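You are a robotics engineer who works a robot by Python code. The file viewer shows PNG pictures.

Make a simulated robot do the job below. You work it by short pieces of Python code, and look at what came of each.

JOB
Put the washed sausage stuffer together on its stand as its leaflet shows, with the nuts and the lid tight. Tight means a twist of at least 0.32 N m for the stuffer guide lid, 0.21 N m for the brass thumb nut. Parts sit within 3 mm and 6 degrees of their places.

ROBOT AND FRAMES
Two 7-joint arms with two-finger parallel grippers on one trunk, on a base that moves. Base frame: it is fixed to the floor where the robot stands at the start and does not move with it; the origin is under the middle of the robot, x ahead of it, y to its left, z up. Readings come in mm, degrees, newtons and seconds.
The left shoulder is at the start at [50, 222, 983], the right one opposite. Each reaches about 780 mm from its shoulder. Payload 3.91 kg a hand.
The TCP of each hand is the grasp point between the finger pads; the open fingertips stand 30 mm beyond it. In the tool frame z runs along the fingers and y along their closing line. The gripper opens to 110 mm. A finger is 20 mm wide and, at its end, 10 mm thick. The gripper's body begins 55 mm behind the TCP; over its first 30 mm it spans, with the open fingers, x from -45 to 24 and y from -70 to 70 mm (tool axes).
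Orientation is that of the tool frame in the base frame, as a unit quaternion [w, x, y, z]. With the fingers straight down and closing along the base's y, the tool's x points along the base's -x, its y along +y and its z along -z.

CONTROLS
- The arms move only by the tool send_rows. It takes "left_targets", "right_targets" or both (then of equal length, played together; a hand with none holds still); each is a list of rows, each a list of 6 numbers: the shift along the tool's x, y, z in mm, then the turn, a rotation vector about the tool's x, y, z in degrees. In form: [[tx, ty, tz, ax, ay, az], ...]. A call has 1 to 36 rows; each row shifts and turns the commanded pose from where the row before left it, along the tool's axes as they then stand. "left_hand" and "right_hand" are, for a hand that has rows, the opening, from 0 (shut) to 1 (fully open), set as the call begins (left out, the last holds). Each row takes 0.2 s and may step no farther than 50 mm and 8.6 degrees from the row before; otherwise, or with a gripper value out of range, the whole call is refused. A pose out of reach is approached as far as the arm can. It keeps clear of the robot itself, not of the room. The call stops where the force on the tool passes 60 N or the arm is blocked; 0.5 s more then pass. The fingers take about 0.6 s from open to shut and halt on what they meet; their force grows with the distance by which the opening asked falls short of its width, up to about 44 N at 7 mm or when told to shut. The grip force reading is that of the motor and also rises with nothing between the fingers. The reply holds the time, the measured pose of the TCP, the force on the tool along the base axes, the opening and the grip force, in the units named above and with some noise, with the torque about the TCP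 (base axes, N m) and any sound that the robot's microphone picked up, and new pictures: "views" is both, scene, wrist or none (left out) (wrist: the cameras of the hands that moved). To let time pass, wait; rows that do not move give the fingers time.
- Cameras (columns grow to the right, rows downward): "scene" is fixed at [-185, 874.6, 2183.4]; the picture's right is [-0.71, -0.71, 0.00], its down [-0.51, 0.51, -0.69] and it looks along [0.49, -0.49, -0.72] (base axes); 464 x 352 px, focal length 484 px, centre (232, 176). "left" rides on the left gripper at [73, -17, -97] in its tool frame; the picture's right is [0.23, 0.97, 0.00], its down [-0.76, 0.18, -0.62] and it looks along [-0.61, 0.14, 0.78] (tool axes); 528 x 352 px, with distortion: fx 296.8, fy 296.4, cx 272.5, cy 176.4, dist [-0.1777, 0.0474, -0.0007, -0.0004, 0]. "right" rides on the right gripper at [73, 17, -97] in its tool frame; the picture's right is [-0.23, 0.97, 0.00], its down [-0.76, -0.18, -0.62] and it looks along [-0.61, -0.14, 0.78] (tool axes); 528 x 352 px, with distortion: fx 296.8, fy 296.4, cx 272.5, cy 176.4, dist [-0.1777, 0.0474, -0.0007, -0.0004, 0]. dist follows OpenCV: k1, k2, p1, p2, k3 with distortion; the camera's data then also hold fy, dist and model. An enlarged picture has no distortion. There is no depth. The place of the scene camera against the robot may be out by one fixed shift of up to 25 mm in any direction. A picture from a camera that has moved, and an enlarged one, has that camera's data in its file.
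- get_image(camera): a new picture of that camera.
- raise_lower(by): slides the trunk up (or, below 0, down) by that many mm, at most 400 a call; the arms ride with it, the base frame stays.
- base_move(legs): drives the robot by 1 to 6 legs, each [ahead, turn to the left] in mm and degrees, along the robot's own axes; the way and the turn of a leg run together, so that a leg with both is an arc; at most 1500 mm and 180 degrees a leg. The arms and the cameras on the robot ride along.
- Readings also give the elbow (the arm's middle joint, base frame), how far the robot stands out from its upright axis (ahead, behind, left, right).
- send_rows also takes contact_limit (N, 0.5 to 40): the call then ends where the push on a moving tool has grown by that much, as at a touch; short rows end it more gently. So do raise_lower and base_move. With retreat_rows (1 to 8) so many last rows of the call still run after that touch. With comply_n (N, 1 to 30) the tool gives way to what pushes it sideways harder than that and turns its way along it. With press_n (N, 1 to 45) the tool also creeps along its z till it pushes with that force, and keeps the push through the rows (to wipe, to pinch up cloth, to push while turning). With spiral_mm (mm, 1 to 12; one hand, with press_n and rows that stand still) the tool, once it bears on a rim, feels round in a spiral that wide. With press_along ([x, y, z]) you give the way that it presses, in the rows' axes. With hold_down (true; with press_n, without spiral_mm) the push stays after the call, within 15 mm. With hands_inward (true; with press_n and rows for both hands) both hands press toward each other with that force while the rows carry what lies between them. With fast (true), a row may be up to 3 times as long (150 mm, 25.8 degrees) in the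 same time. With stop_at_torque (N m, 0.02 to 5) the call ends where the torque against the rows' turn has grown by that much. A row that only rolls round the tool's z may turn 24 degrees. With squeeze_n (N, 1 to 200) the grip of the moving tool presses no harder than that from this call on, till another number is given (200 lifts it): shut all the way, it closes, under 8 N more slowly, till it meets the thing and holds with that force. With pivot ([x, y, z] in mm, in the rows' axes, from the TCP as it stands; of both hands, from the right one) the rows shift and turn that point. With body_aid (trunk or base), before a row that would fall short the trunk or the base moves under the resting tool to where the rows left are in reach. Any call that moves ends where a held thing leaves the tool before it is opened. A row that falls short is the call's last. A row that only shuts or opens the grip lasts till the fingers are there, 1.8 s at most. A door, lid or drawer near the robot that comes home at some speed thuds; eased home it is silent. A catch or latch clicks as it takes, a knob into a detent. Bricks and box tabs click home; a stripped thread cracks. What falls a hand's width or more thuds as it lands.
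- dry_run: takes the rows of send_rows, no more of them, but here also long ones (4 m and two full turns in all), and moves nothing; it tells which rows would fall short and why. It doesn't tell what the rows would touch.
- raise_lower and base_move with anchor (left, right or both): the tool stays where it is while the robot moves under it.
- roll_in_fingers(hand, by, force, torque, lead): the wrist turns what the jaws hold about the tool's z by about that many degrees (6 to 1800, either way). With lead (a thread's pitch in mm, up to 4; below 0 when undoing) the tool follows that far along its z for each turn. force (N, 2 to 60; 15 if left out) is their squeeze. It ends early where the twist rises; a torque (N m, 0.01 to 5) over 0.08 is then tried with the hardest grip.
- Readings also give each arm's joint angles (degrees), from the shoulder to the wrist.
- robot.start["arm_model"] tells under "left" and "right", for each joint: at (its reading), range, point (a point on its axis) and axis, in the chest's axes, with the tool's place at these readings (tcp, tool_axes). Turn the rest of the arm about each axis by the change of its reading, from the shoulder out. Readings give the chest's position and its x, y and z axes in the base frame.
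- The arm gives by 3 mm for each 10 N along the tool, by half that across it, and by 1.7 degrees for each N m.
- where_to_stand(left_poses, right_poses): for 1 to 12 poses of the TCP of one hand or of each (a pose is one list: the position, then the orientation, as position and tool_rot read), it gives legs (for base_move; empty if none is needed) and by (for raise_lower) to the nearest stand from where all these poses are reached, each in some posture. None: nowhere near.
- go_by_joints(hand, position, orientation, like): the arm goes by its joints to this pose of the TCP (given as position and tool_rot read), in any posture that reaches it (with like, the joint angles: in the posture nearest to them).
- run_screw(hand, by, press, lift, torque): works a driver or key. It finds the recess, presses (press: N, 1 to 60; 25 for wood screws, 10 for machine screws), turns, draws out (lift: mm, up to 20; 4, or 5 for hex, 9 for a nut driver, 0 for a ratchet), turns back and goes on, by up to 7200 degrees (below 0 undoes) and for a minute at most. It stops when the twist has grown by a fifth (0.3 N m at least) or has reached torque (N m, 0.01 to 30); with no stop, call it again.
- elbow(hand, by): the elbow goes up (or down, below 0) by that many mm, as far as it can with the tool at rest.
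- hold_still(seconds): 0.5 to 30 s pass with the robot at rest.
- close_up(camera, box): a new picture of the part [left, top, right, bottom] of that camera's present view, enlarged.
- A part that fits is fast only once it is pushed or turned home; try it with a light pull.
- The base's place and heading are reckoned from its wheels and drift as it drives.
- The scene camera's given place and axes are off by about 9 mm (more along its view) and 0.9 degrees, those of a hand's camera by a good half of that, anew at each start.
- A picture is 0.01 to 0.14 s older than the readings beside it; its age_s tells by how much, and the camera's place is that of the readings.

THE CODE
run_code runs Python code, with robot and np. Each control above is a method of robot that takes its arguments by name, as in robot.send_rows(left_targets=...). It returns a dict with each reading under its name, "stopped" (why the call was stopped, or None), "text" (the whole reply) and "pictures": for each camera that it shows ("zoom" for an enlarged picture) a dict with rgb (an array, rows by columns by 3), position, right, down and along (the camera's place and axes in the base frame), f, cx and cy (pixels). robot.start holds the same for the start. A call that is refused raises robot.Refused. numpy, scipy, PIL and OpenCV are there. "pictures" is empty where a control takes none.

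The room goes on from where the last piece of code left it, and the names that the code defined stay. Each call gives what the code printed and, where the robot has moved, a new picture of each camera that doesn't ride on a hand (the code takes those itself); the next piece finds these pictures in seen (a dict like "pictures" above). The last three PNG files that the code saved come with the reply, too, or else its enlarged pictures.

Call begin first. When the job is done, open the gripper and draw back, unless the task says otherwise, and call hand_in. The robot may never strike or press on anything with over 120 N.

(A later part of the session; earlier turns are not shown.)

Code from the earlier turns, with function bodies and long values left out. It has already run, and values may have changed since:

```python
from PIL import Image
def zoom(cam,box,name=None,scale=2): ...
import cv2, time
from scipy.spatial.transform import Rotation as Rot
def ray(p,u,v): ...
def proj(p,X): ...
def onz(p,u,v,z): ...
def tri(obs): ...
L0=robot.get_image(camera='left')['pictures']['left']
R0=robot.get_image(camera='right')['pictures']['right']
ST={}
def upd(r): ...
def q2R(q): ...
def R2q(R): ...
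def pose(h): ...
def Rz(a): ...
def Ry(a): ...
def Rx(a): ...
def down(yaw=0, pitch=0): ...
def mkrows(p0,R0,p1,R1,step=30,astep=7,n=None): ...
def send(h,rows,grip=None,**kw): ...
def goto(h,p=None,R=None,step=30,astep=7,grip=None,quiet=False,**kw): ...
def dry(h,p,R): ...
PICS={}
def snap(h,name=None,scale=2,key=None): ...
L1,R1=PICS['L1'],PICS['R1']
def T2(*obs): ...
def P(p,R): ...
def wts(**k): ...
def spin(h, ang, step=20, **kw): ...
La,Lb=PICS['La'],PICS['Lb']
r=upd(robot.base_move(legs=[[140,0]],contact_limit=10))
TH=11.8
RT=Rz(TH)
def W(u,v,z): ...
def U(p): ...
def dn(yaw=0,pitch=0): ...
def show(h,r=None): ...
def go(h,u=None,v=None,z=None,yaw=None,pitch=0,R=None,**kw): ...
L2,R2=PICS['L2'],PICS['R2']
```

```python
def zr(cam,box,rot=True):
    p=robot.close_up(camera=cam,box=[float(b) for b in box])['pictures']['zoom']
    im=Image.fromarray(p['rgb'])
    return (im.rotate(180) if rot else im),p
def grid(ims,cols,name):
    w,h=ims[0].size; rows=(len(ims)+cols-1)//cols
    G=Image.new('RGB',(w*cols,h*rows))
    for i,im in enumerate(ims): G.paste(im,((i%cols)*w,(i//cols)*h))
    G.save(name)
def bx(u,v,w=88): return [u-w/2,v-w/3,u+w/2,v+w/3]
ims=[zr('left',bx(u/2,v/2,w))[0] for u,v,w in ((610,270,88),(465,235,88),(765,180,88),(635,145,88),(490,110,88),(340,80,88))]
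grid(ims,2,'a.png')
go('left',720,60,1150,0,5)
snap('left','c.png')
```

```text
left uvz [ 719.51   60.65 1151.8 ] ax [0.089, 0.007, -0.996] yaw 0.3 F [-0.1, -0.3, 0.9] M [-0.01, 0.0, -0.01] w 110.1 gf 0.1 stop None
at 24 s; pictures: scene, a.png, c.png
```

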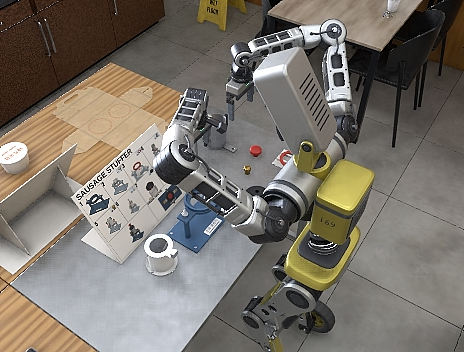

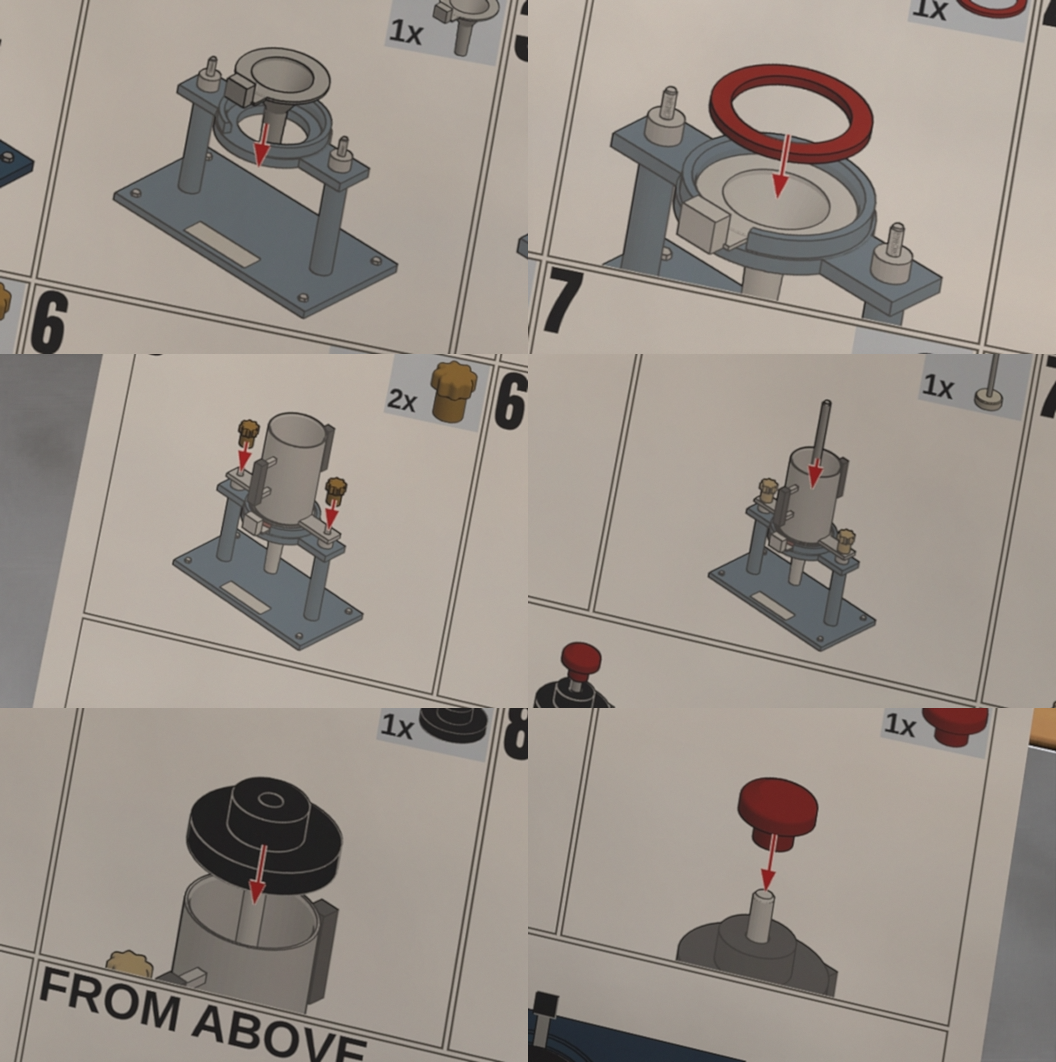

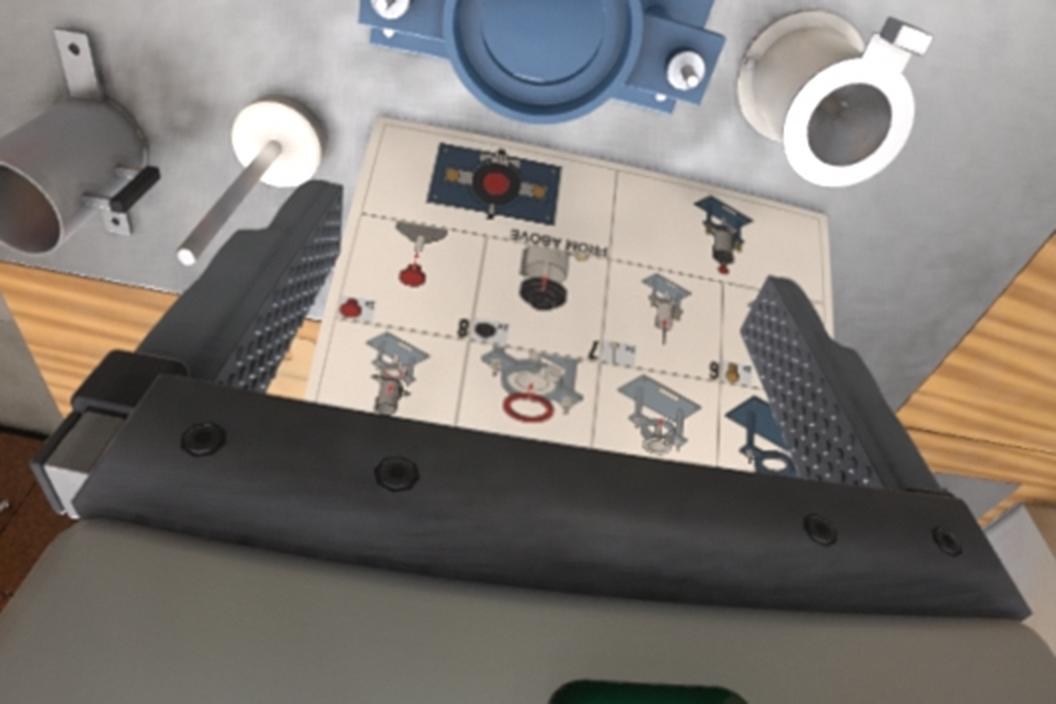

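```python
ims=[zr('left',bx(u/2,v/2,w))[0] for u,v,w in ((395,370,88),(495,185,88),(722,235,88),(840,100,150))]
grid(ims,2,'a.png')
ims=[zr('right',bx(u/2,v/2,w))[0] for u,v,w in ((450,295,180),(660,260,150),(350,110,88),(475,60,88))]
grid(ims,2,'b.png')
```

```text
at 24 s; pictures: a.png, b.png
```

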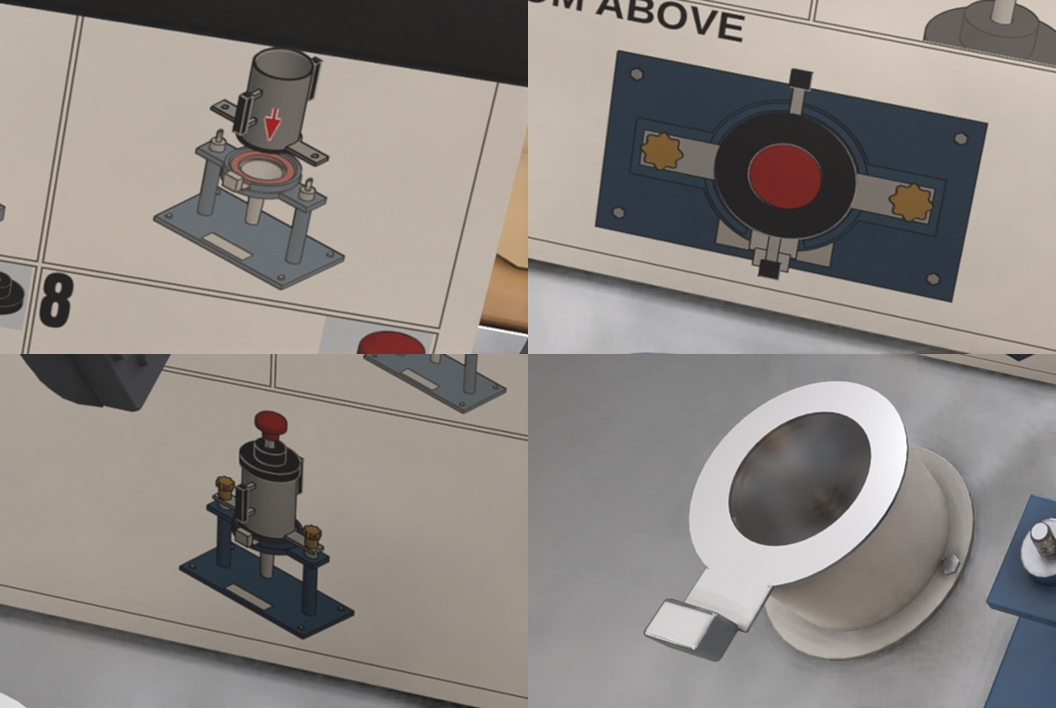

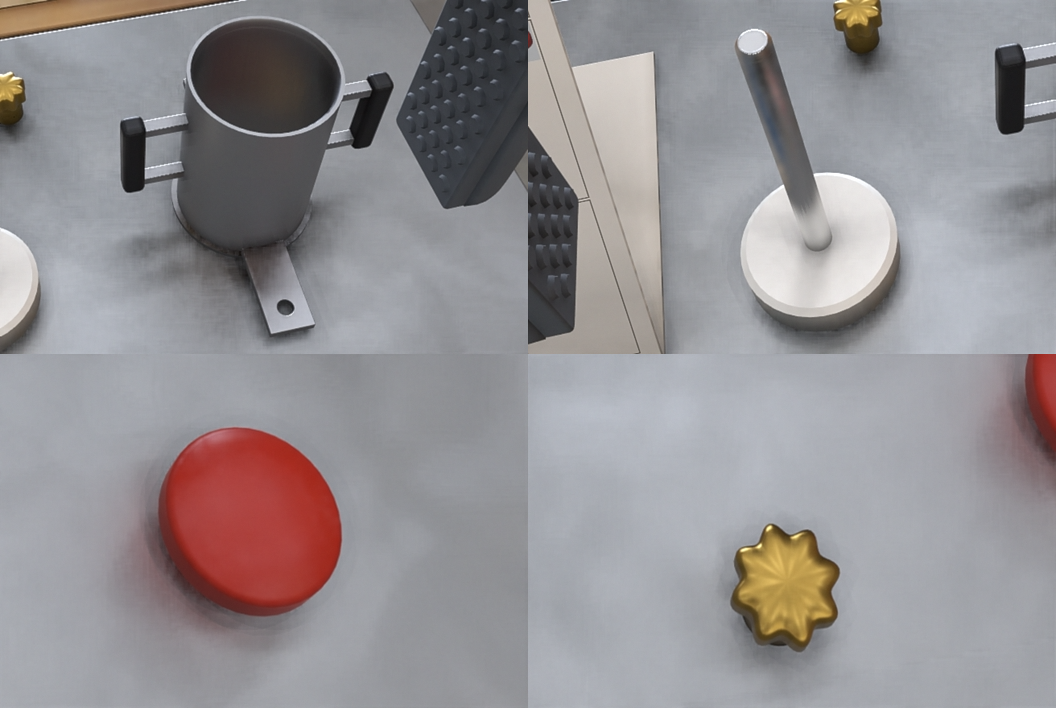

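```python
CAMT={'left':np.array([73,-17,-97.]),'right':np.array([73,17,-97.])}
CAMR={}
for h,p in (('left',L0),('right',R0)):
    Rt=q2R(robot.start[h+'_tool_rot'])
    CAMR[h]=Rt.T@np.stack([p['right'],p['down'],p['along']],1)
def lookpose(h,T,yaw,pitch,dist,px=(272,80)):
    R=dn(yaw,pitch)
    d=np.array([(px[0]-272.5)/296.8,(px[1]-176.4)/296.4,1]); d/=np.linalg.norm(d)
    cam=W(*T)-R@CAMR[h]@d*dist
    return cam-R@CAMT[h],R
def settle(h,n=2): return send(h,[[0]*6]*n)
go('right',650,-330,1150,0)
CAL={'left':[],'right':[]}
Ts=(715,60,790)
for yaw,pitch,dist in ((0,0,400),(0,-15,380),(45,0,400),(85,0,380),(20,15,420),(-45,0,380),(-90,0,400),(-135,0,400),(-175,0,400),(-175,-15,380),(-100,-15,380),(-20,0,360)):
    p,R=lookpose('left',Ts,yaw,pitch,dist)
    assert p[2]>1025,U(p)
    goto('left',p,R); settle('left')
    CAL['left'].append(snap('left'))
grid([Image.fromarray(p['rgb']) for p in CAL['left']],3,'a.png')
```

```text
right uvz [ 647.09 -328.06 1149.7 ] ax [-0.002, 0.004, -1.0] yaw 0.0 F [0.3, 0.4, 0.0] M [0.0, 0.02, -0.01] w 110.0 gf 0.0 stop None
left uvz [ 651.59   45.1  1068.9 ] ax [-0.001, -0.008, -1.0] yaw -0.2 F [0.2, 0.3, -0.4] M [0.0, 0.0, 0.02] w 110.1 gf 0.1 stop None
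left uvz [ 726.8    46.15 1053.5 ] ax [-0.263, -0.002, -0.965] yaw -0.2 F [-1.0, -1.3, 0.2] M [-0.01, -0.04, -0.03] w 110.1 gf 0.1 stop None
left uvz [ 680.39    2.01 1066.3 ] ax [-0.001, 0.01, -1.0] yaw 45.3 F [-0.7, 0.7, 0.3] M [0.0, 0.0, -0.01] w 110.1 gf 0.0 stop None
left uvz [ 722.8     3.56 1048.2 ] ax [-0.006, -0.005, -1.0] yaw 85.2 F [0.4, 0.0, -0.5] M [-0.04, -0.0, 0.01] w 110.1 gf 0.0 stop None
left uvz [ 585.16   -3.95 1058.  ] ax [0.246, 0.085, -0.965] yaw 19.8 F [-0.1, 0.3, -0.2] M [-0.01, -0.04, -0.01] w 110.1 gf 0.2 stop None
left uvz [ 665.26   90.47 1049.2 ] ax [0.001, 0.002, -1.0] yaw -45.0 F [-0.5, 0.5, -0.7] M [0.0, 0.02, -0.04] w 110.1 gf 0.1 stop None
left uvz [ 700.59  123.65 1069.  ] ax [-0.002, -0.004, -1.0] yaw -90.1 F [0.6, 0.1, 0.2] M [-0.04, -0.02, 0.03] w 110.1 gf 0.1 stop None
left uvz [ 750.55  114.84 1066.8 ] ax [-0.002, 0.001, -1.0] yaw -135.2 F [0.2, 0.3, 0.8] M [-0.04, 0.03, 0.02] w 110.1 gf 0.1 stop None
left uvz [ 775.71   78.84 1068.2 ] ax [0.004, -0.0, -1.0] yaw -175.5 F [0.1, -0.0, 0.3] M [0.04, -0.01, -0.01] w 110.1 gf 0.2 stop None
left uvz [ 701.18   73.16 1057.1 ] ax [0.256, 0.022, -0.966] yaw -175.3 F [-0.4, -0.5, -0.5] M [-0.03, 0.02, -0.01] w 110.1 gf 0.1 stop None
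left uvz [ 702.51   48.26 1053.3 ] ax [0.045, 0.257, -0.965] yaw -99.4 F [0.8, 0.3, -0.1] M [0.03, 0.01, 0.0] w 110.1 gf 0.0 stop None
left uvz [ 663.7    66.38 1031.1 ] ax [0.002, 0.001, -1.0] yaw -19.9 F [0.1, 0.5, -0.3] M [-0.01, -0.02, 0.0] w 110.1 gf 0.0 stop None
at 53 s; pictures: scene, a.png
```

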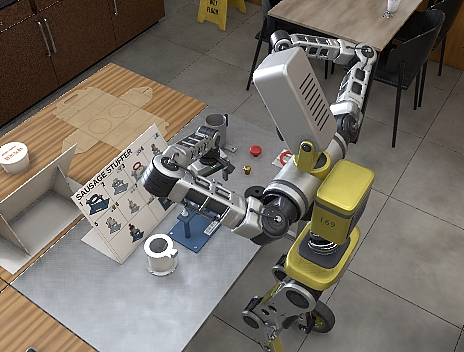

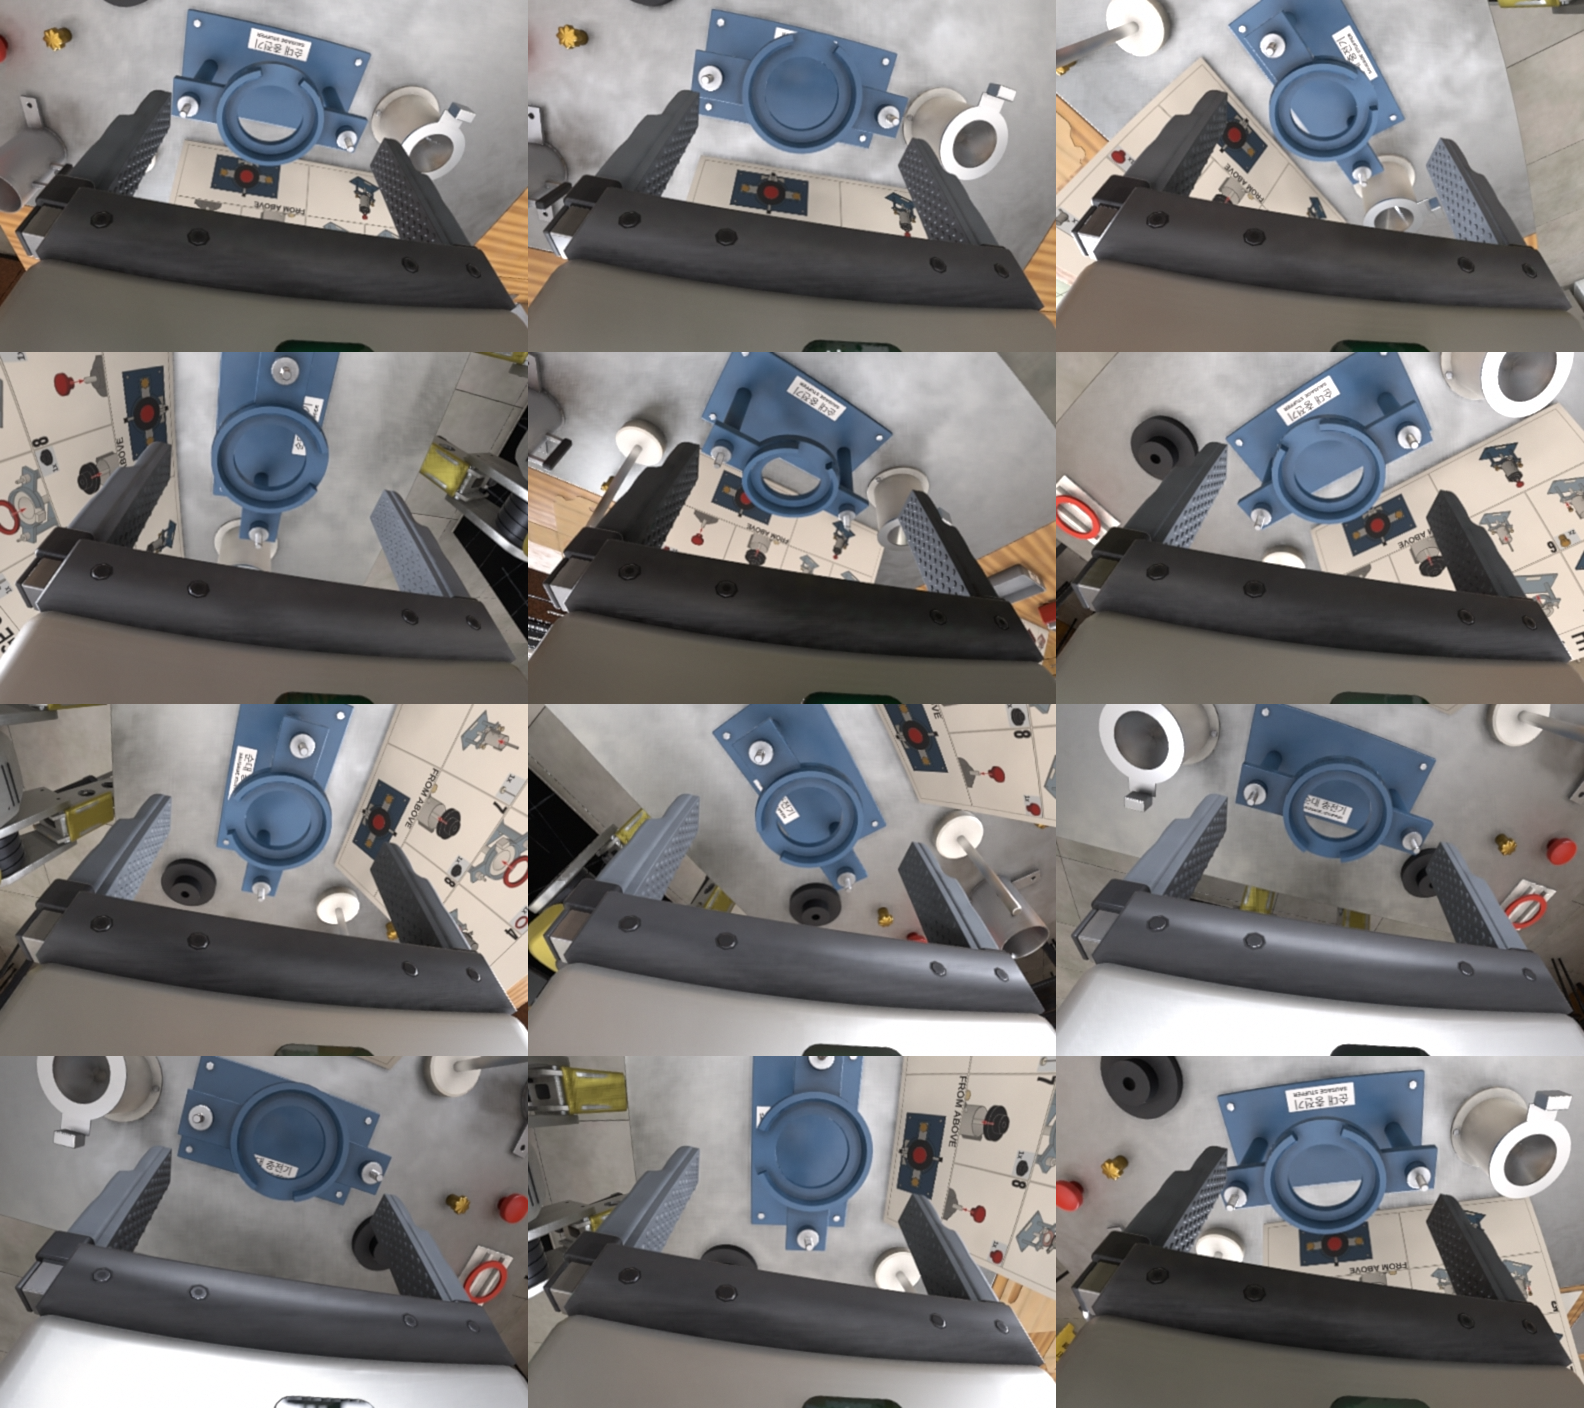

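```python
go('left',640,330,1130,0)
for yaw,pitch,dist in ((0,0,410),(0,-15,390),(-45,0,400),(-90,0,400),(-100,-15,390),(-135,0,400),(-175,0,400),(-175,-15,380),(-220,0,400),(-265,0,400),(-200,-10,400),(-120,0,380),(-40,10,420),(10,10,420)):
    p,R=lookpose('right',Ts,yaw,pitch,dist)
    assert p[2]>1025,U(p)
    goto('right',p,R); settle('right')
    CAL['right'].append(snap('right'))
grid([Image.fromarray(p['rgb']) for p in CAL['right']],3,'a.png')
```

```text
left uvz [ 638.68  330.99 1129.8 ] ax [-0.0, -0.002, -1.0] yaw 0.3 F [-0.1, -0.2, 0.5] M [0.01, 0.01, 0.01] w 110.1 gf 0.0 stop None
right uvz [ 648.58   75.16 1077.4 ] ax [0.002, -0.0, -1.0] yaw -0.1 F [-0.4, -0.3, -0.5] M [-0.01, -0.03, -0.02] w 110.0 gf 0.1 stop None
right uvz [ 726.52   75.63 1062.6 ] ax [-0.259, -0.003, -0.966] yaw 0.0 F [0.4, 0.3, -0.2] M [0.0, 0.02, 0.02] w 110.0 gf 0.1 stop None
right uvz [ 682.25  116.04 1069.1 ] ax [-0.002, -0.008, -1.0] yaw -45.2 F [-0.1, 0.0, -0.3] M [0.02, 0.02, 0.0] w 110.0 gf 0.2 stop None
right uvz [ 732.    125.36 1066.3 ] ax [-0.001, 0.002, -1.0] yaw -89.9 F [0.9, 0.0, -0.1] M [0.02, -0.02, -0.01] w 110.0 gf 0.1 stop None
right uvz [ 729.61   46.89 1065.6 ] ax [0.045, 0.26, -0.965] yaw -100.1 F [-0.2, -0.1, 0.6] M [-0.02, -0.03, 0.01] w 110.0 gf 0.0 stop None
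right uvz [ 773.38   92.6  1066.9 ] ax [0.004, -0.001, -1.0] yaw -135.3 F [0.2, 0.6, 0.5] M [-0.06, 0.0, 0.0] w 110.0 gf 0.0 stop None
right uvz [ 778.99   49.04 1066.6 ] ax [0.004, 0.006, -1.0] yaw -175.1 F [0.4, -0.3, -0.2] M [-0.01, -0.01, 0.0] w 110.0 gf 0.1 stop None
right uvz [ 705.02   45.59 1056.5 ] ax [0.25, 0.024, -0.968] yaw -175.3 F [0.0, 0.0, 0.6] M [-0.02, -0.02, -0.02] w 110.0 gf 0.1 stop None
right uvz [ 752.8     7.31 1066.3 ] ax [0.009, 0.0, -1.0] yaw 140.0 F [-0.3, 0.7, 0.3] M [-0.02, 0.0, 0.02] w 110.0 gf 0.0 stop None
right uvz [ 704.37   -5.97 1068.8 ] ax [0.004, -0.004, -1.0] yaw 94.9 F [-0.4, -0.1, 0.1] M [-0.01, 0.03, 0.0] w 110.0 gf 0.0 stop None
right uvz [ 722.83   38.4  1073.1 ] ax [0.158, -0.058, -0.986] yaw 159.8 F [0.3, 0.3, -0.3] M [-0.01, -0.02, -0.01] w 110.0 gf 0.1 stop None
right uvz [ 756.65  103.46 1048.9 ] ax [0.005, -0.002, -1.0] yaw -119.8 F [0.0, 0.0, 0.2] M [-0.01, 0.02, 0.01] w 110.0 gf 0.1 stop None
right uvz [ 633.33  151.8  1070.  ] ax [0.134, -0.111, -0.985] yaw -39.6 F [-0.7, -0.6, 0.2] M [0.02, 0.01, 0.0] w 110.0 gf 0.1 stop None
right uvz [ 590.95   56.04 1068.5 ] ax [0.17, 0.033, -0.985] yaw 9.8 F [-0.9, -0.0, -0.5] M [-0.0, 0.03, 0.05] w 110.0 gf 0.2 stop None
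at 91 s; pictures: scene, a.png
```

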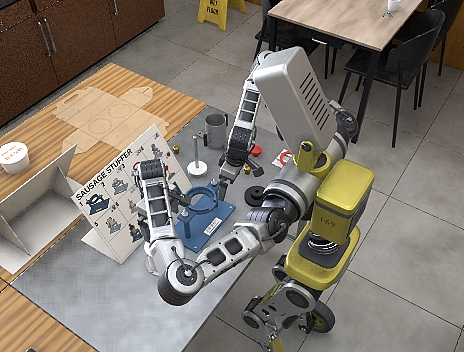

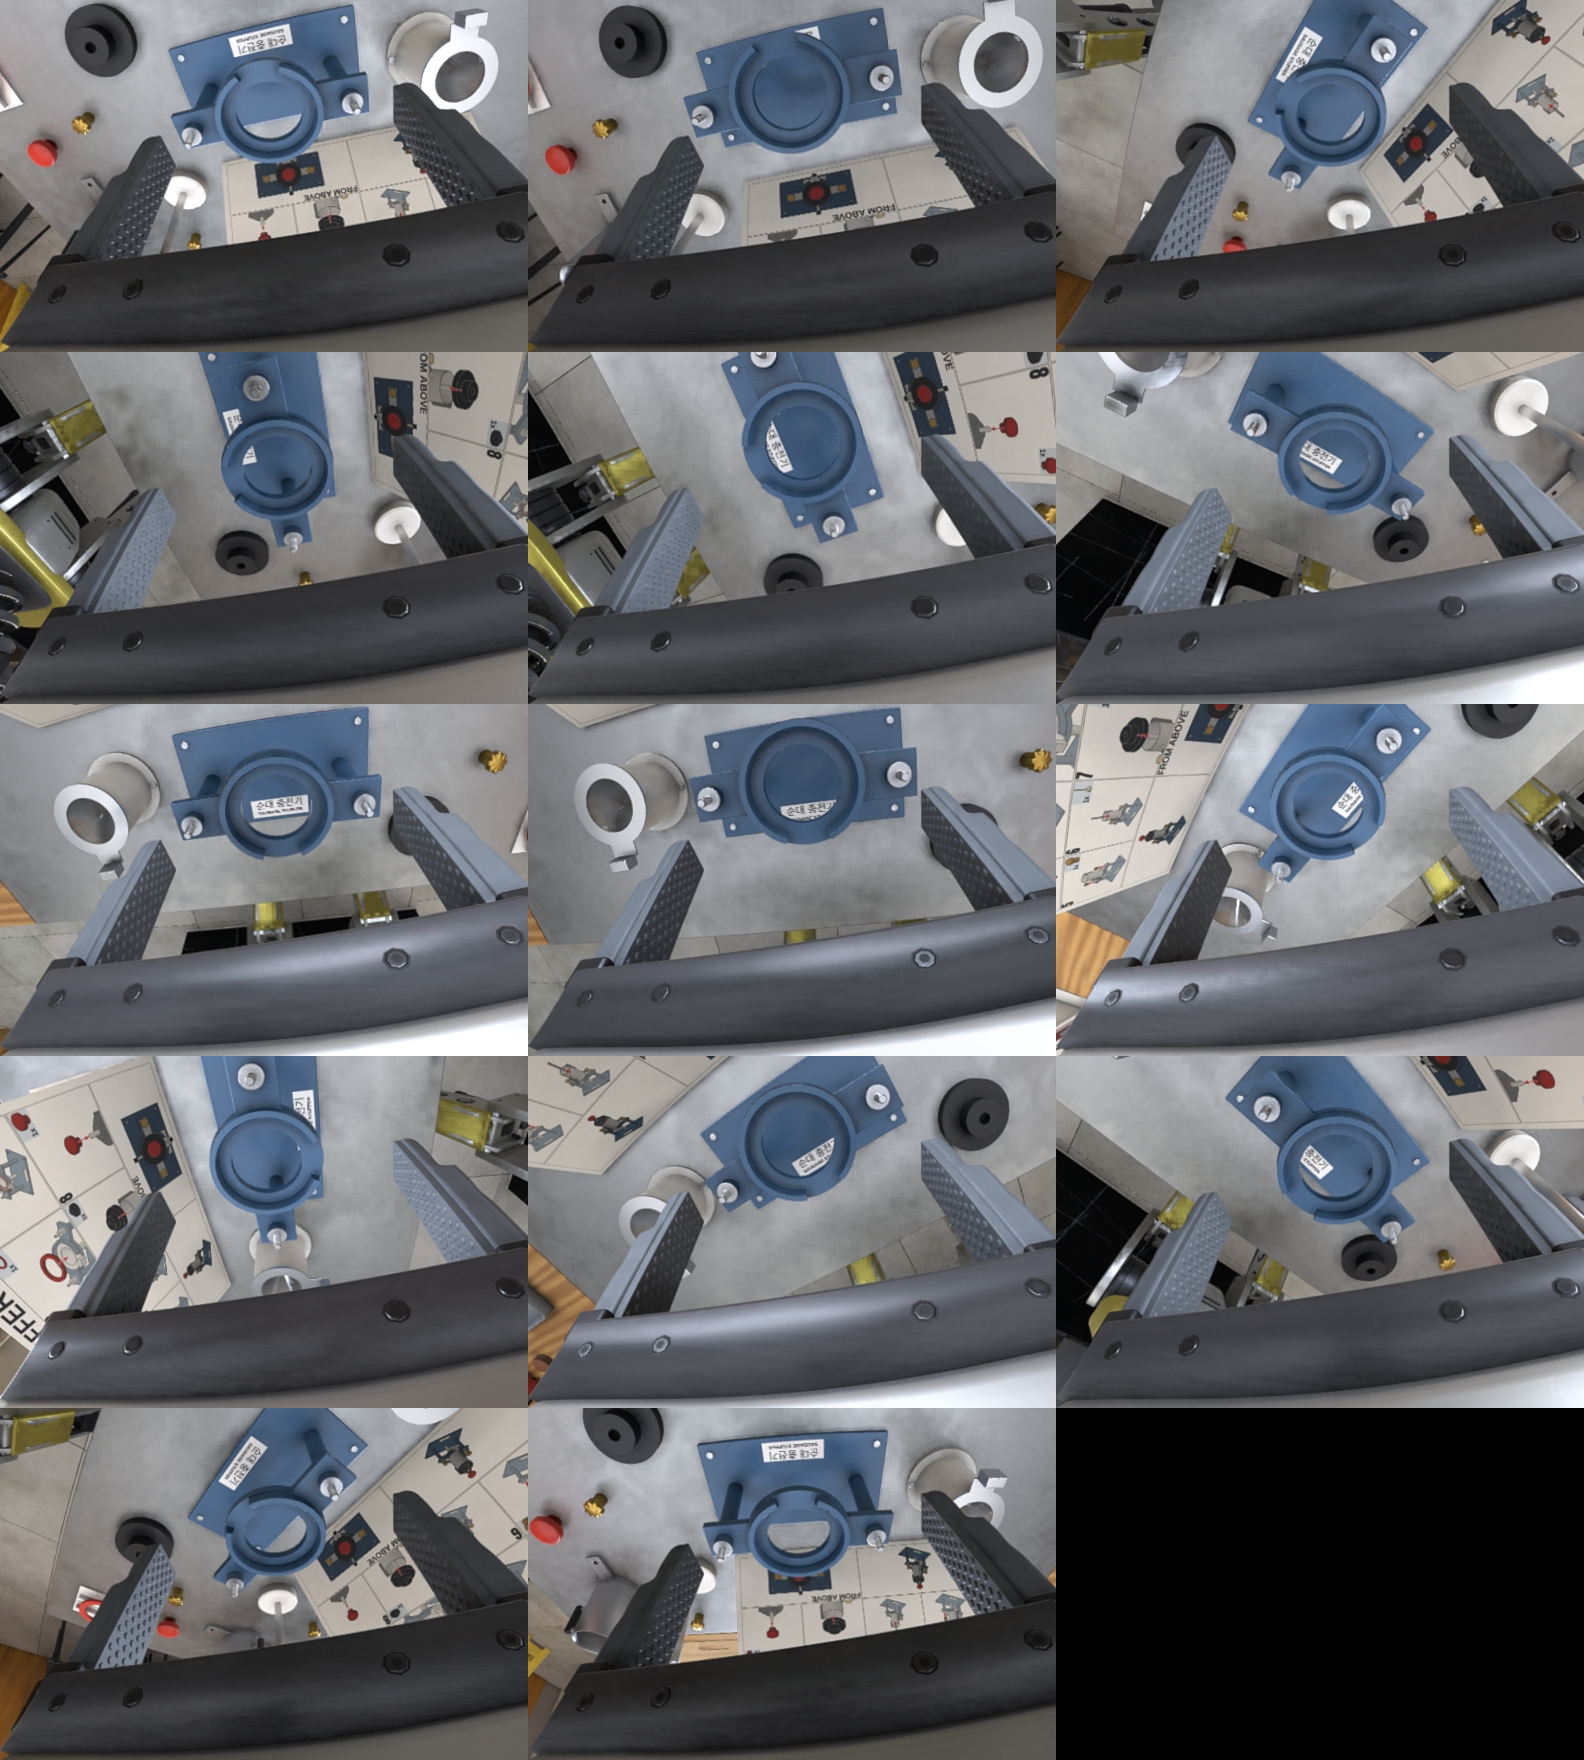

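```python
from scipy import ndimage as ndi
from scipy.optimize import least_squares
CL,CR=CAL['left'],CAL['right']
init={'b_fr':tri([(CL[0],196,23),(CR[0],181,59),(CR[7],897-528,811-704)])[0],
'b_fl':tri([(CL[0],358,62),(CR[0],344,18),(CR[7],733-528,827-704)])[0],
'b_br':tri([(CL[1],709-528,107),(CR[1],733-528,138),(CR[7],889-528,720-704)])[0],
'b_bl':tri([(CL[8],1265-1056,713-704),(CR[1],886-528,106),(CR[7],715-528,745-704)])[0],
'dot':tri([(CL[0],246,176),(CR[0],288,175),(CL[3],147,413-352)])[0],
'dot8':tri([(CL[3],65,383-352),(CR[4],1010-528,428-352),(CL[10],977-528,1214-1056)])[0],
'knob':tri([(CL[8],1561-1056,851-704),(CR[0],42,153),(CR[13],546-528,1529-1408)])[0],
'nut':tri([(CL[8],1506-1056,845-704),(CR[0],83,124),(CR[13],595-528,1505-1408)])[0]}
for k,v in init.items(): print(k,U(v))
def blobs(rgb,kind):
    a=rgb.astype(float); R_,G_,B_=a[...,0],a[...,1],a[...,2]
    if kind=='b': f=(R_+5)/(B_+5); m=f>0.72; w=np.clip(R_-0.55*B_,0,None)
    elif kind=='r': f=(R_-G_)/(R_+G_+10); m=f>0.25; w=np.ones_like(f)
    else: f=(G_-B_)/(G_+B_+10); m=f>0.17; w=np.ones_like(f)
    lab,n=ndi.label(m); out=[]
    for i,s in enumerate(ndi.find_objects(lab)):
        mm=lab[s]==i+1; A=mm.sum()
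        if A<8 or A>1500: continue
        if s[0].start==0 or s[1].start==0 or s[1].stop==528: continue
        mm=ndi.binary_fill_holes(mm)
        yy,xx=np.nonzero(mm); h_,w_=mm.shape
        out.append((xx.mean()+s[1].start,yy.mean()+s[0].start,A,max(h_,w_)/min(h_,w_)))
    return np.array(out).reshape(-1,4)
DIA={'b':9,'dot':19,'dot8':18,'knob':50,'nut':30}
def detect(cor):
    OBS=[]
    for h in CAL:
        for i,p in enumerate(CAL[h]):
            B={k:blobs(p['rgb'],k) for k in 'brg'}
            for k,X in init.items():
                kind='b' if k[0]=='b' else ('g' if k=='nut' else 'r')
                q=proj(cor(h,p),X)[0]; b=B[kind]
                if len(b)==0: continue
                d=np.hypot(b[:,0]-q[0],b[:,1]-q[1]); j=d.argmin()
                dist=(X-p['position'])@p['along']; A=np.pi/4*(DIA.get(k,9)*297/dist)**2
                if d[j]<8 and 0.4<b[j,2]/A<1.8 and b[j,3]<1.6: OBS.append((h,i,k,b[j,0],b[j,1]))
    return OBS
def corr_with(p,x):
    Rc=np.stack([p['right'],p['down'],p['along']],1); 
    u,s,vt=np.linalg.svd(Rc); Rc=u@vt
    R2_=Rc@Rot.from_rotvec(np.radians(x[3:6])).as_matrix()
    q=dict(p); q['position']=np.array(p['position'])+Rc@x[:3]; q['right'],q['down'],q['along']=R2_.T
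    return q
OBS=detect(lambda h,p:p); print(len(OBS))
names=list(init)
def res(x):
    C={'left':x[:6],'right':x[6:12]}; Xs=x[12:].reshape(-1,3); out=[]; cache={}
    for h,i,k,u,v in OBS:
        if (h,i) not in cache: cache[h,i]=corr_with(CAL[h][i],C[h])
        w=0.4 if k in('knob','nut') else 1
        out+=list(w*(proj(cache[h,i],Xs[names.index(k)])[0]-[u,v]))
    return np.array(out+list(x[:3]/30)+list(x[6:9]/30))
x0=np.concatenate([np.zeros(12)]+[init[k] for k in names])
s=least_squares(res,x0,loss='soft_l1',f_scale=0.5)
print('rms before',res(x0).std(),'after',res(s.x).std(),np.median(abs(res(s.x))))
print(s.x[:6],s.x[6:12])
cov=np.linalg.inv(s.jac.T@s.jac)*res(s.x).var(); print(np.sqrt(np.diag(cov))[:15])
for k,X in zip(names,s.x[12:].reshape(-1,3)): print(k,U(X),sum(o[2]==k for o in OBS))
rr=res(s.x)[:-6].reshape(-1,2)
for h in CAL:
    for i in range(len(CAL[h])):
        m=[j for j,o in enumerate(OBS) if o[0]==h and o[1]==i]
        if m: print(h,i,len(m),rr[m].mean(0),rr[m].std(0))
```

```text
b_fr [663.55 -57.61 769.76]
b_fl [666.17 169.01 754.95]
b_br [779.72 -59.69 750.95]
b_bl [775.87 163.3  774.28]
dot [865.6   48.61 804.47]
dot8 [921.51  -0.9  875.55]
knob [ 736.05 -362.27  778.99]
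nut [ 709.15 -252.27  774.49]
103
rms before 2.3727333075514916 after 0.48549491080121315 0.26439973841536357
[ -4.82   3.88 -10.38   0.04   0.35   0.17] [-3.11  2.64  2.3  -0.23  0.31  0.31]
[1.76 2.2  6.37 0.15 0.34 0.44 1.88 2.05 6.27 0.14 0.36 0.43 1.21 2.09 1.14]
b_fr [664.2  -56.82 770.45] 16
b_fl [665.73 165.43 770.07] 15
b_br [775.24 -57.41 770.51] 12
b_bl [776.68 164.64 770.59] 11
dot [871.17  47.66 803.17] 17
dot8 [920.42  -2.42 884.6 ] 10
knob [ 738.42 -359.72  781.98] 6
nut [ 711.62 -250.36  778.63] 16
left 0 4 [-0.16  0.1 ] [0.2  0.09]
left 1 5 [-0.   -0.29] [0.05 0.16]
left 2 3 [-0.4   0.35] [0.12 0.14]
left 3 2 [0.2  0.06] [0.03 0.02]
left 4 3 [ 0.68 -0.38] [0.79 0.52]
left 5 2 [0.21 0.3 ] [0.05 0.2 ]
left 6 3 [-0.24 -0.23] [0.16 0.09]
left 7 5 [-0.21 -0.  ] [0.1  0.19]
left 8 4 [ 0.32 -0.27] [0.31 0.16]
left 9 5 [-0.27  0.75] [0.07 0.22]
left 10 3 [0.36 0.29] [0.16 0.16]
left 11 4 [ 0.23 -0.67] [0.22 0.2 ]
right 0 5 [ 0.59 -0.33] [0.33 0.16]
right 1 7 [-0.1  -0.62] [0.21 0.29]
right 2 6 [0.74 0.7 ] [0.28 0.25]
right 3 3 [0.1  0.39] [0.1  0.47]
right 4 5 [-0.27  0.22] [0.33 0.22]
right 5 2 [ 0.51 -0.56] [0.1 0. ]
right 6 3 [-0.    0.03] [0.27 0.07]
right 7 5 [-0.26  0.08] [0.16 0.11]
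right 8 2 [-1.53 -0.4 ] [0.65 0.11]
right 9 3 [-0.97 -0.01] [0.33 0.25]
right 10 3 [ 0.02 -0.19] [0.25 0.21]
right 11 4 [0.45 0.01] [0.57 0.04]
right 12 7 [0.23 0.22] [0.46 0.28]
right 13 5 [-0.41  0.12] [0.12 0.32]
at 91 s; pictures: none, as the robot has not moved
```

```python
t=time.time()
ps=[snap('right') for i in range(6)]
print(time.time()-t)
print(np.array([p['position'] for p in ps]).std(0), np.degrees(np.array([p['along'] for p in ps]).std(0)),np.degrees(np.array([p['right'] for p in ps]).std(0)))
r=robot.get_image(camera='right'); print(r.keys())
rs=[robot.hold_still(seconds=0.5) for i in range(6)]
print(np.array([r['right_position'] for r in rs]).std(0),np.array([r['right_tool_rot'] for r in rs]).std(0)*114.6, np.array([r['right_ft_force'] for r in rs]).std(0),np.array([r['right_moment'] for r in rs]).std(0)*100)
print(rs[-1]['right_position'],rs[-1]['right_tool_rot'])
print(ps[0]['position'],ps[0]['along'].tolist())
```

```text
3.0542845726013184
[0. 0. 0.] [0. 0. 0.] [0. 0. 0.]
dict_keys(['stopped', 'text', 'taken', 'pictures'])
[0.04 0.   0.  ] [0. 0. 0. 0.] [0.27 0.4  0.53] [1.95 1.26 2.34]
[566.9, 175.8, 1068.7] [0.084, -0.186, 0.979, 0.017]
[ 478.5  159.3 1151.6] [0.7326, 0.1391, -0.6664]
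at 94 s; pictures: scene
```

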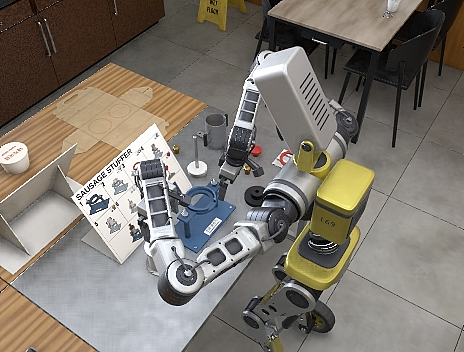

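```python
def views(h,lst):
    for T,yaw,pitch,dist,px in lst:
        p,R=lookpose(h,T,yaw,pitch,dist,px)
        print(U(p))
        assert p[2]>960,U(p)
        r=goto(h,p,R); settle(h)
        CAL[h].append(snap(h))
LST_R=[((760,30,790),0,25,480,(272,40)),((715,0,780),0,-35,420,(272,150)),((715,-150,780),-45,-30,380,(272,150)),((700,-180,780),-90,-30,380,(272,130)),((700,-200,780),-90,20,420,(272,60)),((700,-200,780),-170,-30,360,(272,130)),((700,-200,780),-170,0,340,(272,100)),((700,-200,780),-90,0,340,(272,100)),((700,-200,780),0,0,340,(272,100))]
for T,yaw,pitch,dist,px in LST_R: print(U(lookpose('right',T,yaw,pitch,dist,px)[0]))
```

```text
[ 568.49   40.73 1107.68]
[ 734.84   36.8  1074.91]
[ 734.59 -124.8  1035.9 ]
[ 726.84 -200.79 1036.91]
[ 712.48  -51.08 1049.5 ]
[ 684.1  -227.72 1017.04]
[ 764.28 -204.52  993.11]
[ 715.61 -137.48  993.11]
[ 637.48 -184.39  993.11]
at 94 s; pictures: none, as the robot has not moved
```

```python
views('right',LST_R)
go('right',600,-380,1130,0)
LST_L=[((760,60,790),0,25,480,(272,40)),((715,60,780),0,-35,420,(272,150)),((715,-60,780),-45,-30,390,(272,150)),((700,-130,780),-90,-25,390,(272,130)),((700,-150,780),-90,20,460,(272,60)),((700,-120,780),-150,-25,380,(272,130)),((700,-150,780),-90,0,360,(272,100)),((680,-100,780),-30,0,360,(272,100))]
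views('left',LST_L)
go('left',640,330,1100,0)
grid([Image.fromarray(p['rgb']) for p in CAL['right'][14:]+CAL['left'][12:]],3,'a.png')
```

```text
[ 568.49   40.73 1107.68]
right uvz [ 569.68   40.77 1107.8 ] ax [0.428, 0.002, -0.904] yaw 0.2 F [-0.6, -1.1, 0.5] M [0.01, 0.02, 0.04] w 110.0 gf 0.1 stop None
[ 734.84   36.8  1074.91]
right uvz [ 734.33   36.71 1076.7 ] ax [-0.579, -0.007, -0.815] yaw 0.3 F [-0.8, 0.4, 0.1] M [-0.02, -0.01, -0.01] w 110.0 gf 0.2 stop None
[ 734.59 -124.8  1035.9 ]
right uvz [ 735.94 -123.3  1033.8 ] ax [-0.351, 0.361, -0.864] yaw -45.5 F [0.4, 0.5, 0.0] M [-0.02, -0.02, -0.01] w 110.0 gf 0.0 stop None
[ 726.84 -200.79 1036.91]
right uvz [ 725.45 -200.39 1038.8 ] ax [0.002, 0.501, -0.866] yaw -89.8 F [-0.1, -0.5, -0.3] M [0.0, -0.04, 0.0] w 110.0 gf 0.1 stop None
[ 712.48  -51.08 1049.5 ]
right uvz [ 713.63  -50.6  1047.1 ] ax [-0.006, -0.344, -0.939] yaw -90.4 F [-0.0, -0.6, -0.1] M [0.0, -0.04, -0.01] w 110.0 gf 0.0 stop None
[ 684.1  -227.72 1017.04]
right uvz [ 681.84 -229.18 1018.  ] ax [0.494, 0.085, -0.865] yaw -170.0 F [0.1, 0.5, 0.2] M [0.01, 0.02, 0.02] w 110.0 gf 0.0 stop None
[ 764.28 -204.52  993.11]
right uvz [ 764.43 -204.54  995.2 ] ax [-0.002, 0.004, -1.0] yaw -169.9 F [0.7, 0.4, 0.5] M [-0.01, 0.0, 0.04] w 110.0 gf 0.1 stop None
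[ 715.61 -137.48  993.11]
right uvz [ 716.5  -137.63  992.7 ] ax [0.007, -0.005, -1.0] yaw -90.0 F [-0.4, 0.7, -0.2] M [0.03, -0.03, -0.03] w 110.0 gf 0.0 stop None
[ 637.48 -184.39  993.11]
right uvz [ 636.99 -185.18  992.4 ] ax [-0.004, -0.002, -1.0] yaw 0.4 F [0.0, 0.1, -0.5] M [0.02, -0.01, 0.01] w 110.0 gf 0.0 stop None
right uvz [ 599.99 -379.41 1129.3 ] ax [-0.001, 0.008, -1.0] yaw 0.1 F [-0.1, 0.1, 0.1] M [-0.01, 0.03, -0.02] w 110.0 gf 0.0 stop None
[ 569.4    51.19 1108.57]
left uvz [ 567.89   47.37 1107.1 ] ax [0.421, 0.005, -0.907] yaw 0.3 F [-0.3, 0.8, -0.4] M [-0.02, -0.02, -0.04] w 110.1 gf 0.1 stop None
[ 736.01   24.85 1075.1 ]
left uvz [ 739.89   29.62 1073.6 ] ax [-0.582, 0.001, -0.813] yaw -0.1 F [0.2, 0.3, 0.6] M [-0.02, 0.0, -0.03] w 110.1 gf 0.1 stop None
[ 690.38  -79.82 1046.08]
left uvz [ 689.23  -80.85 1045.9 ] ax [-0.35, 0.356, -0.866] yaw -45.0 F [-0.2, -0.6, -0.3] M [0.01, 0.04, 0.01] w 110.1 gf 0.1 stop None
[ 673.56 -128.66 1047.92]
left uvz [ 676.38 -113.01 1048.5 ] ax [-0.107, 0.425, -0.899] yaw -77.2 F [-1.1, -1.5, -0.3] M [0.01, -0.02, -0.01] w 110.1 gf 0.1 stop None
  ! left hand out of reach, approached as far as the arm can: row 6 (row 6: joint 2, 6 at its end (1 is at the shoulder); short by 8.0 mm and 6.0 degrees)
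[ 686.56   21.91 1082.32]
left uvz [ 687.16   20.72 1080.1 ] ax [0.006, -0.345, -0.939] yaw -89.9 F [-0.6, 0.0, -0.7] M [-0.01, 0.0, 0.03] w 110.1 gf 0.1 stop None
[ 687.91  -97.74 1038.01]
left uvz [ 686.03  -97.65 1038.5 ] ax [0.367, 0.215, -0.905] yaw -150.0 F [-1.3, -0.2, -0.1] M [-0.02, -0.01, 0.0] w 110.1 gf 0.0 stop None
[ 683.92  -80.33 1011.89]
left uvz [ 682.74  -81.13 1012.2 ] ax [0.001, -0.002, -1.0] yaw -90.2 F [-0.5, -0.2, 0.9] M [-0.04, -0.01, 0.0] w 110.1 gf 0.0 stop None
[ 611.62  -79.09 1011.89]
left uvz [ 611.7   -78.86 1013.3 ] ax [-0.006, 0.007, -1.0] yaw -29.7 F [0.3, 0.6, 0.6] M [0.01, -0.02, -0.02] w 110.1 gf 0.1 stop None
left uvz [ 639.44  329.71 1097.4 ] ax [0.0, 0.0, -1.0] yaw -0.2 F [0.1, 0.2, 0.0] M [0.01, -0.02, 0.02] w 110.1 gf 0.0 stop None
at 145 s; pictures: scene
```

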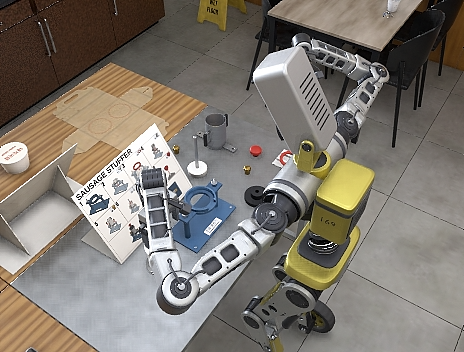

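```python
CC={'left':s.x[:6].copy(),'right':s.x[6:12].copy()}
init={k:X for k,X in zip(names,s.x[12:].reshape(-1,3))}
for it in range(2):
    OBS=detect(lambda h,p:corr_with(p,CC[h])); print(len(OBS))
    x0=np.concatenate([CC['left'],CC['right']]+[init[k] for k in names])
    s=least_squares(res,x0,loss='soft_l1',f_scale=0.5)
    CC={'left':s.x[:6].copy(),'right':s.x[6:12].copy()}
    init={k:X for k,X in zip(names,s.x[12:].reshape(-1,3))}
print('after',res(s.x).std(),np.median(abs(res(s.x))))
print(s.x[:6],s.x[6:12])
for h in CC: print(h,'tool-frame shift',CAMR[h]@CC[h][:3])
cov=np.linalg.inv(s.jac.T@s.jac)*res(s.x).var(); print(np.sqrt(np.diag(cov))[:15])
for k,X in zip(names,s.x[12:].reshape(-1,3)): print(k,U(X),sum(o[2]==k for o in OBS))
rr=res(s.x)[:-6].reshape(-1,2)
for h in CAL:
    for i in range(len(CAL[h])):
        m=[j for j,o in enumerate(OBS) if o[0]==h and o[1]==i]
        if m: print(h,i,len(m),rr[m].mean(0),rr[m].std(0))
```

```text
157
157
after 0.5229260583144681 0.27129054816979875
[-4.96  3.06 -6.34  0.09  0.37  0.21] [-1.38  2.16  6.23 -0.15  0.12  0.25]
left tool-frame shift [ 0.38 -5.2  -6.87]
right tool-frame shift [-5.12 -2.61  3.51]
[1.13 0.89 0.59 0.12 0.14 0.09 0.95 0.79 0.59 0.11 0.12 0.08 0.22 0.21 0.6 ]
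b_fr [664.66 -55.75 770.49] 27
b_fl [666.36 164.3  770.43] 22
b_br [774.52 -56.35 770.38] 20
b_bl [775.93 163.53 770.59] 14
dot [869.32  47.79 803.43] 19
dot8 [917.87  -1.65 884.38] 14
knob [ 737.9  -354.31  783.76] 12
nut [ 711.29 -247.58  778.72] 29
left 0 4 [-0.24  0.04] [0.2  0.15]
left 1 6 [-0.02 -0.41] [0.12 0.18]
left 2 3 [-0.42  0.28] [0.1  0.19]
left 3 2 [0.14 0.15] [0.03 0.08]
left 4 4 [ 0.77 -0.2 ] [0.7  0.56]
left 5 2 [0.14 0.25] [0.11 0.18]
left 6 3 [-0.39 -0.31] [0.19 0.13]
left 7 5 [-0.31 -0.02] [0.13 0.17]
left 8 4 [ 0.29 -0.27] [0.28 0.23]
left 9 5 [-0.28  0.73] [0.08 0.2 ]
left 10 4 [0.29 0.24] [0.24 0.11]
left 11 4 [ 0.12 -0.73] [0.26 0.22]
left 12 2 [-0.08  0.13] [0.05 0.04]
left 13 4 [ 0.25 -0.12] [0.13 0.22]
left 14 2 [ 0.88 -0.41] [0.1 0. ]
left 15 3 [0.5  0.55] [0.35 0.32]
left 16 3 [-0.31  0.01] [0.15 0.11]
left 17 3 [0.1  0.76] [0.16 0.32]
left 18 2 [-0.25 -0.02] [0.05 0.04]
left 19 3 [-0.56 -0.18] [0.36 0.05]
right 0 5 [ 0.53 -0.39] [0.25 0.17]
right 1 7 [-0.26 -0.76] [0.29 0.32]
right 2 6 [0.6 0.7] [0.25 0.29]
right 3 3 [-0.07  0.42] [0.21 0.53]
right 4 5 [-0.48  0.11] [0.36 0.12]
right 5 2 [ 0.46 -0.52] [0.22 0.1 ]
right 6 3 [-0.04 -0.01] [0.26 0.1 ]
right 7 5 [-0.31 -0.01] [0.07 0.18]
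right 8 2 [-1.61 -0.6 ] [0.76 0.06]
right 9 3 [-1.03 -0.02] [0.4  0.23]
right 10 3 [-0.06 -0.32] [0.2  0.24]
right 11 4 [ 0.31 -0.05] [0.57 0.14]
right 12 7 [0.14 0.21] [0.36 0.21]
right 13 5 [-0.45  0.14] [0.25 0.26]
right 14 3 [-0.02  0.14] [0.16 0.12]
right 15 5 [-0.06  0.45] [0.21 0.38]
right 16 4 [ 0.51 -0.03] [0.09 0.19]
right 17 3 [ 1.01 -0.01] [0.28 0.11]
right 18 2 [ 0.36 -0.11] [0.08 0.01]
right 19 4 [-0.17  0.03] [0.33 1.7 ]
right 20 4 [0.31 0.61] [0.18 0.49]
right 21 2 [ 0.29 -0.11] [0.11 0.03]
right 22 2 [ 0.75 -0.07] [0.21 0.24]
at 145 s; pictures: none, as the robot has not moved
```

```python
from PIL import ImageDraw
def cor(h,p): 
    q=corr_with(p,CC[h]); q['h']=h; return q
def snap(h,name=None,scale=2,key=None):
    p=cor(h,robot.get_image(camera=h)['pictures'][h])
    if name:
        im=Image.fromarray(p['rgb']); im.resize((im.width*scale,im.height*scale),Image.LANCZOS).save(name)
    if key: PICS[key]=p
    ST['pic_'+h]=p
    return p
def zat(h,T,size,name=None,key=None,scale=2,fresh=True):
    # enlarged picture round the table-frame point T, about size mm wide
    p=snap(h) if fresh else ST['pic_'+h]
    X=W(*T); q=proj(p,X)[0]; w=max(88,size*297/((X-p['position'])@p['along'])); w=min(w,500)
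    l=min(max(q[0]-w/2,0),528-w); t=min(max(q[1]-w/3,0),352-2*w/3)
    z=cor(h,robot.close_up(camera=h,box=[float(l),float(t),float(l+w),float(t+2*w/3)])['pictures']['zoom'])
    if name:
        im=Image.fromarray(z['rgb']); im.resize((im.width*scale,im.height*scale),Image.LANCZOS).save(name)
    if key: PICS[key]=z
    return z
def circ(c,r,n=72,a0=0,a1=360):
    a=np.radians(np.linspace(a0,a1,n)); return np.stack([c[0]+r*np.cos(a),c[1]+r*np.sin(a),np.full(n,float(c[2]))],1)
def overlay(p,curves,name=None,scale=2,pts=()):
    im=Image.fromarray(p['rgb']); im=im.resize((im.width*scale,im.height*scale),Image.LANCZOS); d=ImageDraw.Draw(im)
    cols=[(255,0,0),(0,255,0),(255,255,0),(255,0,255),(0,255,255),(255,128,0)]
    for i,c in enumerate(curves):
        q=(proj(p,np.array(c)@RT.T)+0.5)*scale
        for x,y in q: d.ellipse([x-1,y-1,x+1,y+1],fill=cols[i%6])
    for X in pts:
        x,y=(proj(p,W(*X))[0]+0.5)*scale; d.line([x-6,y,x+6,y],fill=(0,255,0)); d.line([x,y-6,x,y+6],fill=(0,255,0))
    if name: im.save(name)
    return im
def TU(*obs,s=2):
    X,e=tri([(p,(u+.5)/s-.5,(v+.5)/s-.5) for p,u,v in obs]); return U(X),e
def OZ(p,u,v,z,s=2): return U(onz(p,(u+.5)/s-.5,(v+.5)/s-.5,z))
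go('left',660,60,1010,0,-5); settle('left')
z=zat('left',(720,54,900),220,'a.png',key='z1'); n=ST['pic_left']
print({k:v for k,v in z.items() if k!='rgb'}); print({k:v for k,v in n.items() if k!='rgb'})
Image.fromarray(n['rgb']).save('b.png')
```

```text
left uvz [ 662.13   61.29 1012.8 ] ax [-0.086, 0.002, -0.996] yaw 0.6 F [-0.4, -0.0, 0.2] M [-0.01, -0.01, -0.01] w 110.1 gf 0.0 stop None
{'position': array([ 577.4 ,  159.49, 1123.39]), 'right': array([-0.43,  0.9 ,  0.03]), 'down': array([0.76, 0.35, 0.55]), 'along': array([ 0.49,  0.26, -0.83]), 'f': 570.7, 'cx': 312.2, 'cy': 230.3, 'age_s': 0.015, 'h': 'left'}
{'position': array([ 577.4 ,  159.49, 1123.39]), 'right': array([-0.43,  0.9 ,  0.03]), 'down': array([0.76, 0.35, 0.55]), 'along': array([ 0.49,  0.26, -0.83]), 'f': 296.8, 'cx': 272.5, 'cy': 176.4, 'fy': 296.4, 'dist': array([-0.18,  0.05, -0.  , -0.  ,  0.  ]), 'model': 'radial', 'age_s': 0.015, 'h': 'left'}
at 148 s; pictures: scene, a.png, b.png
```

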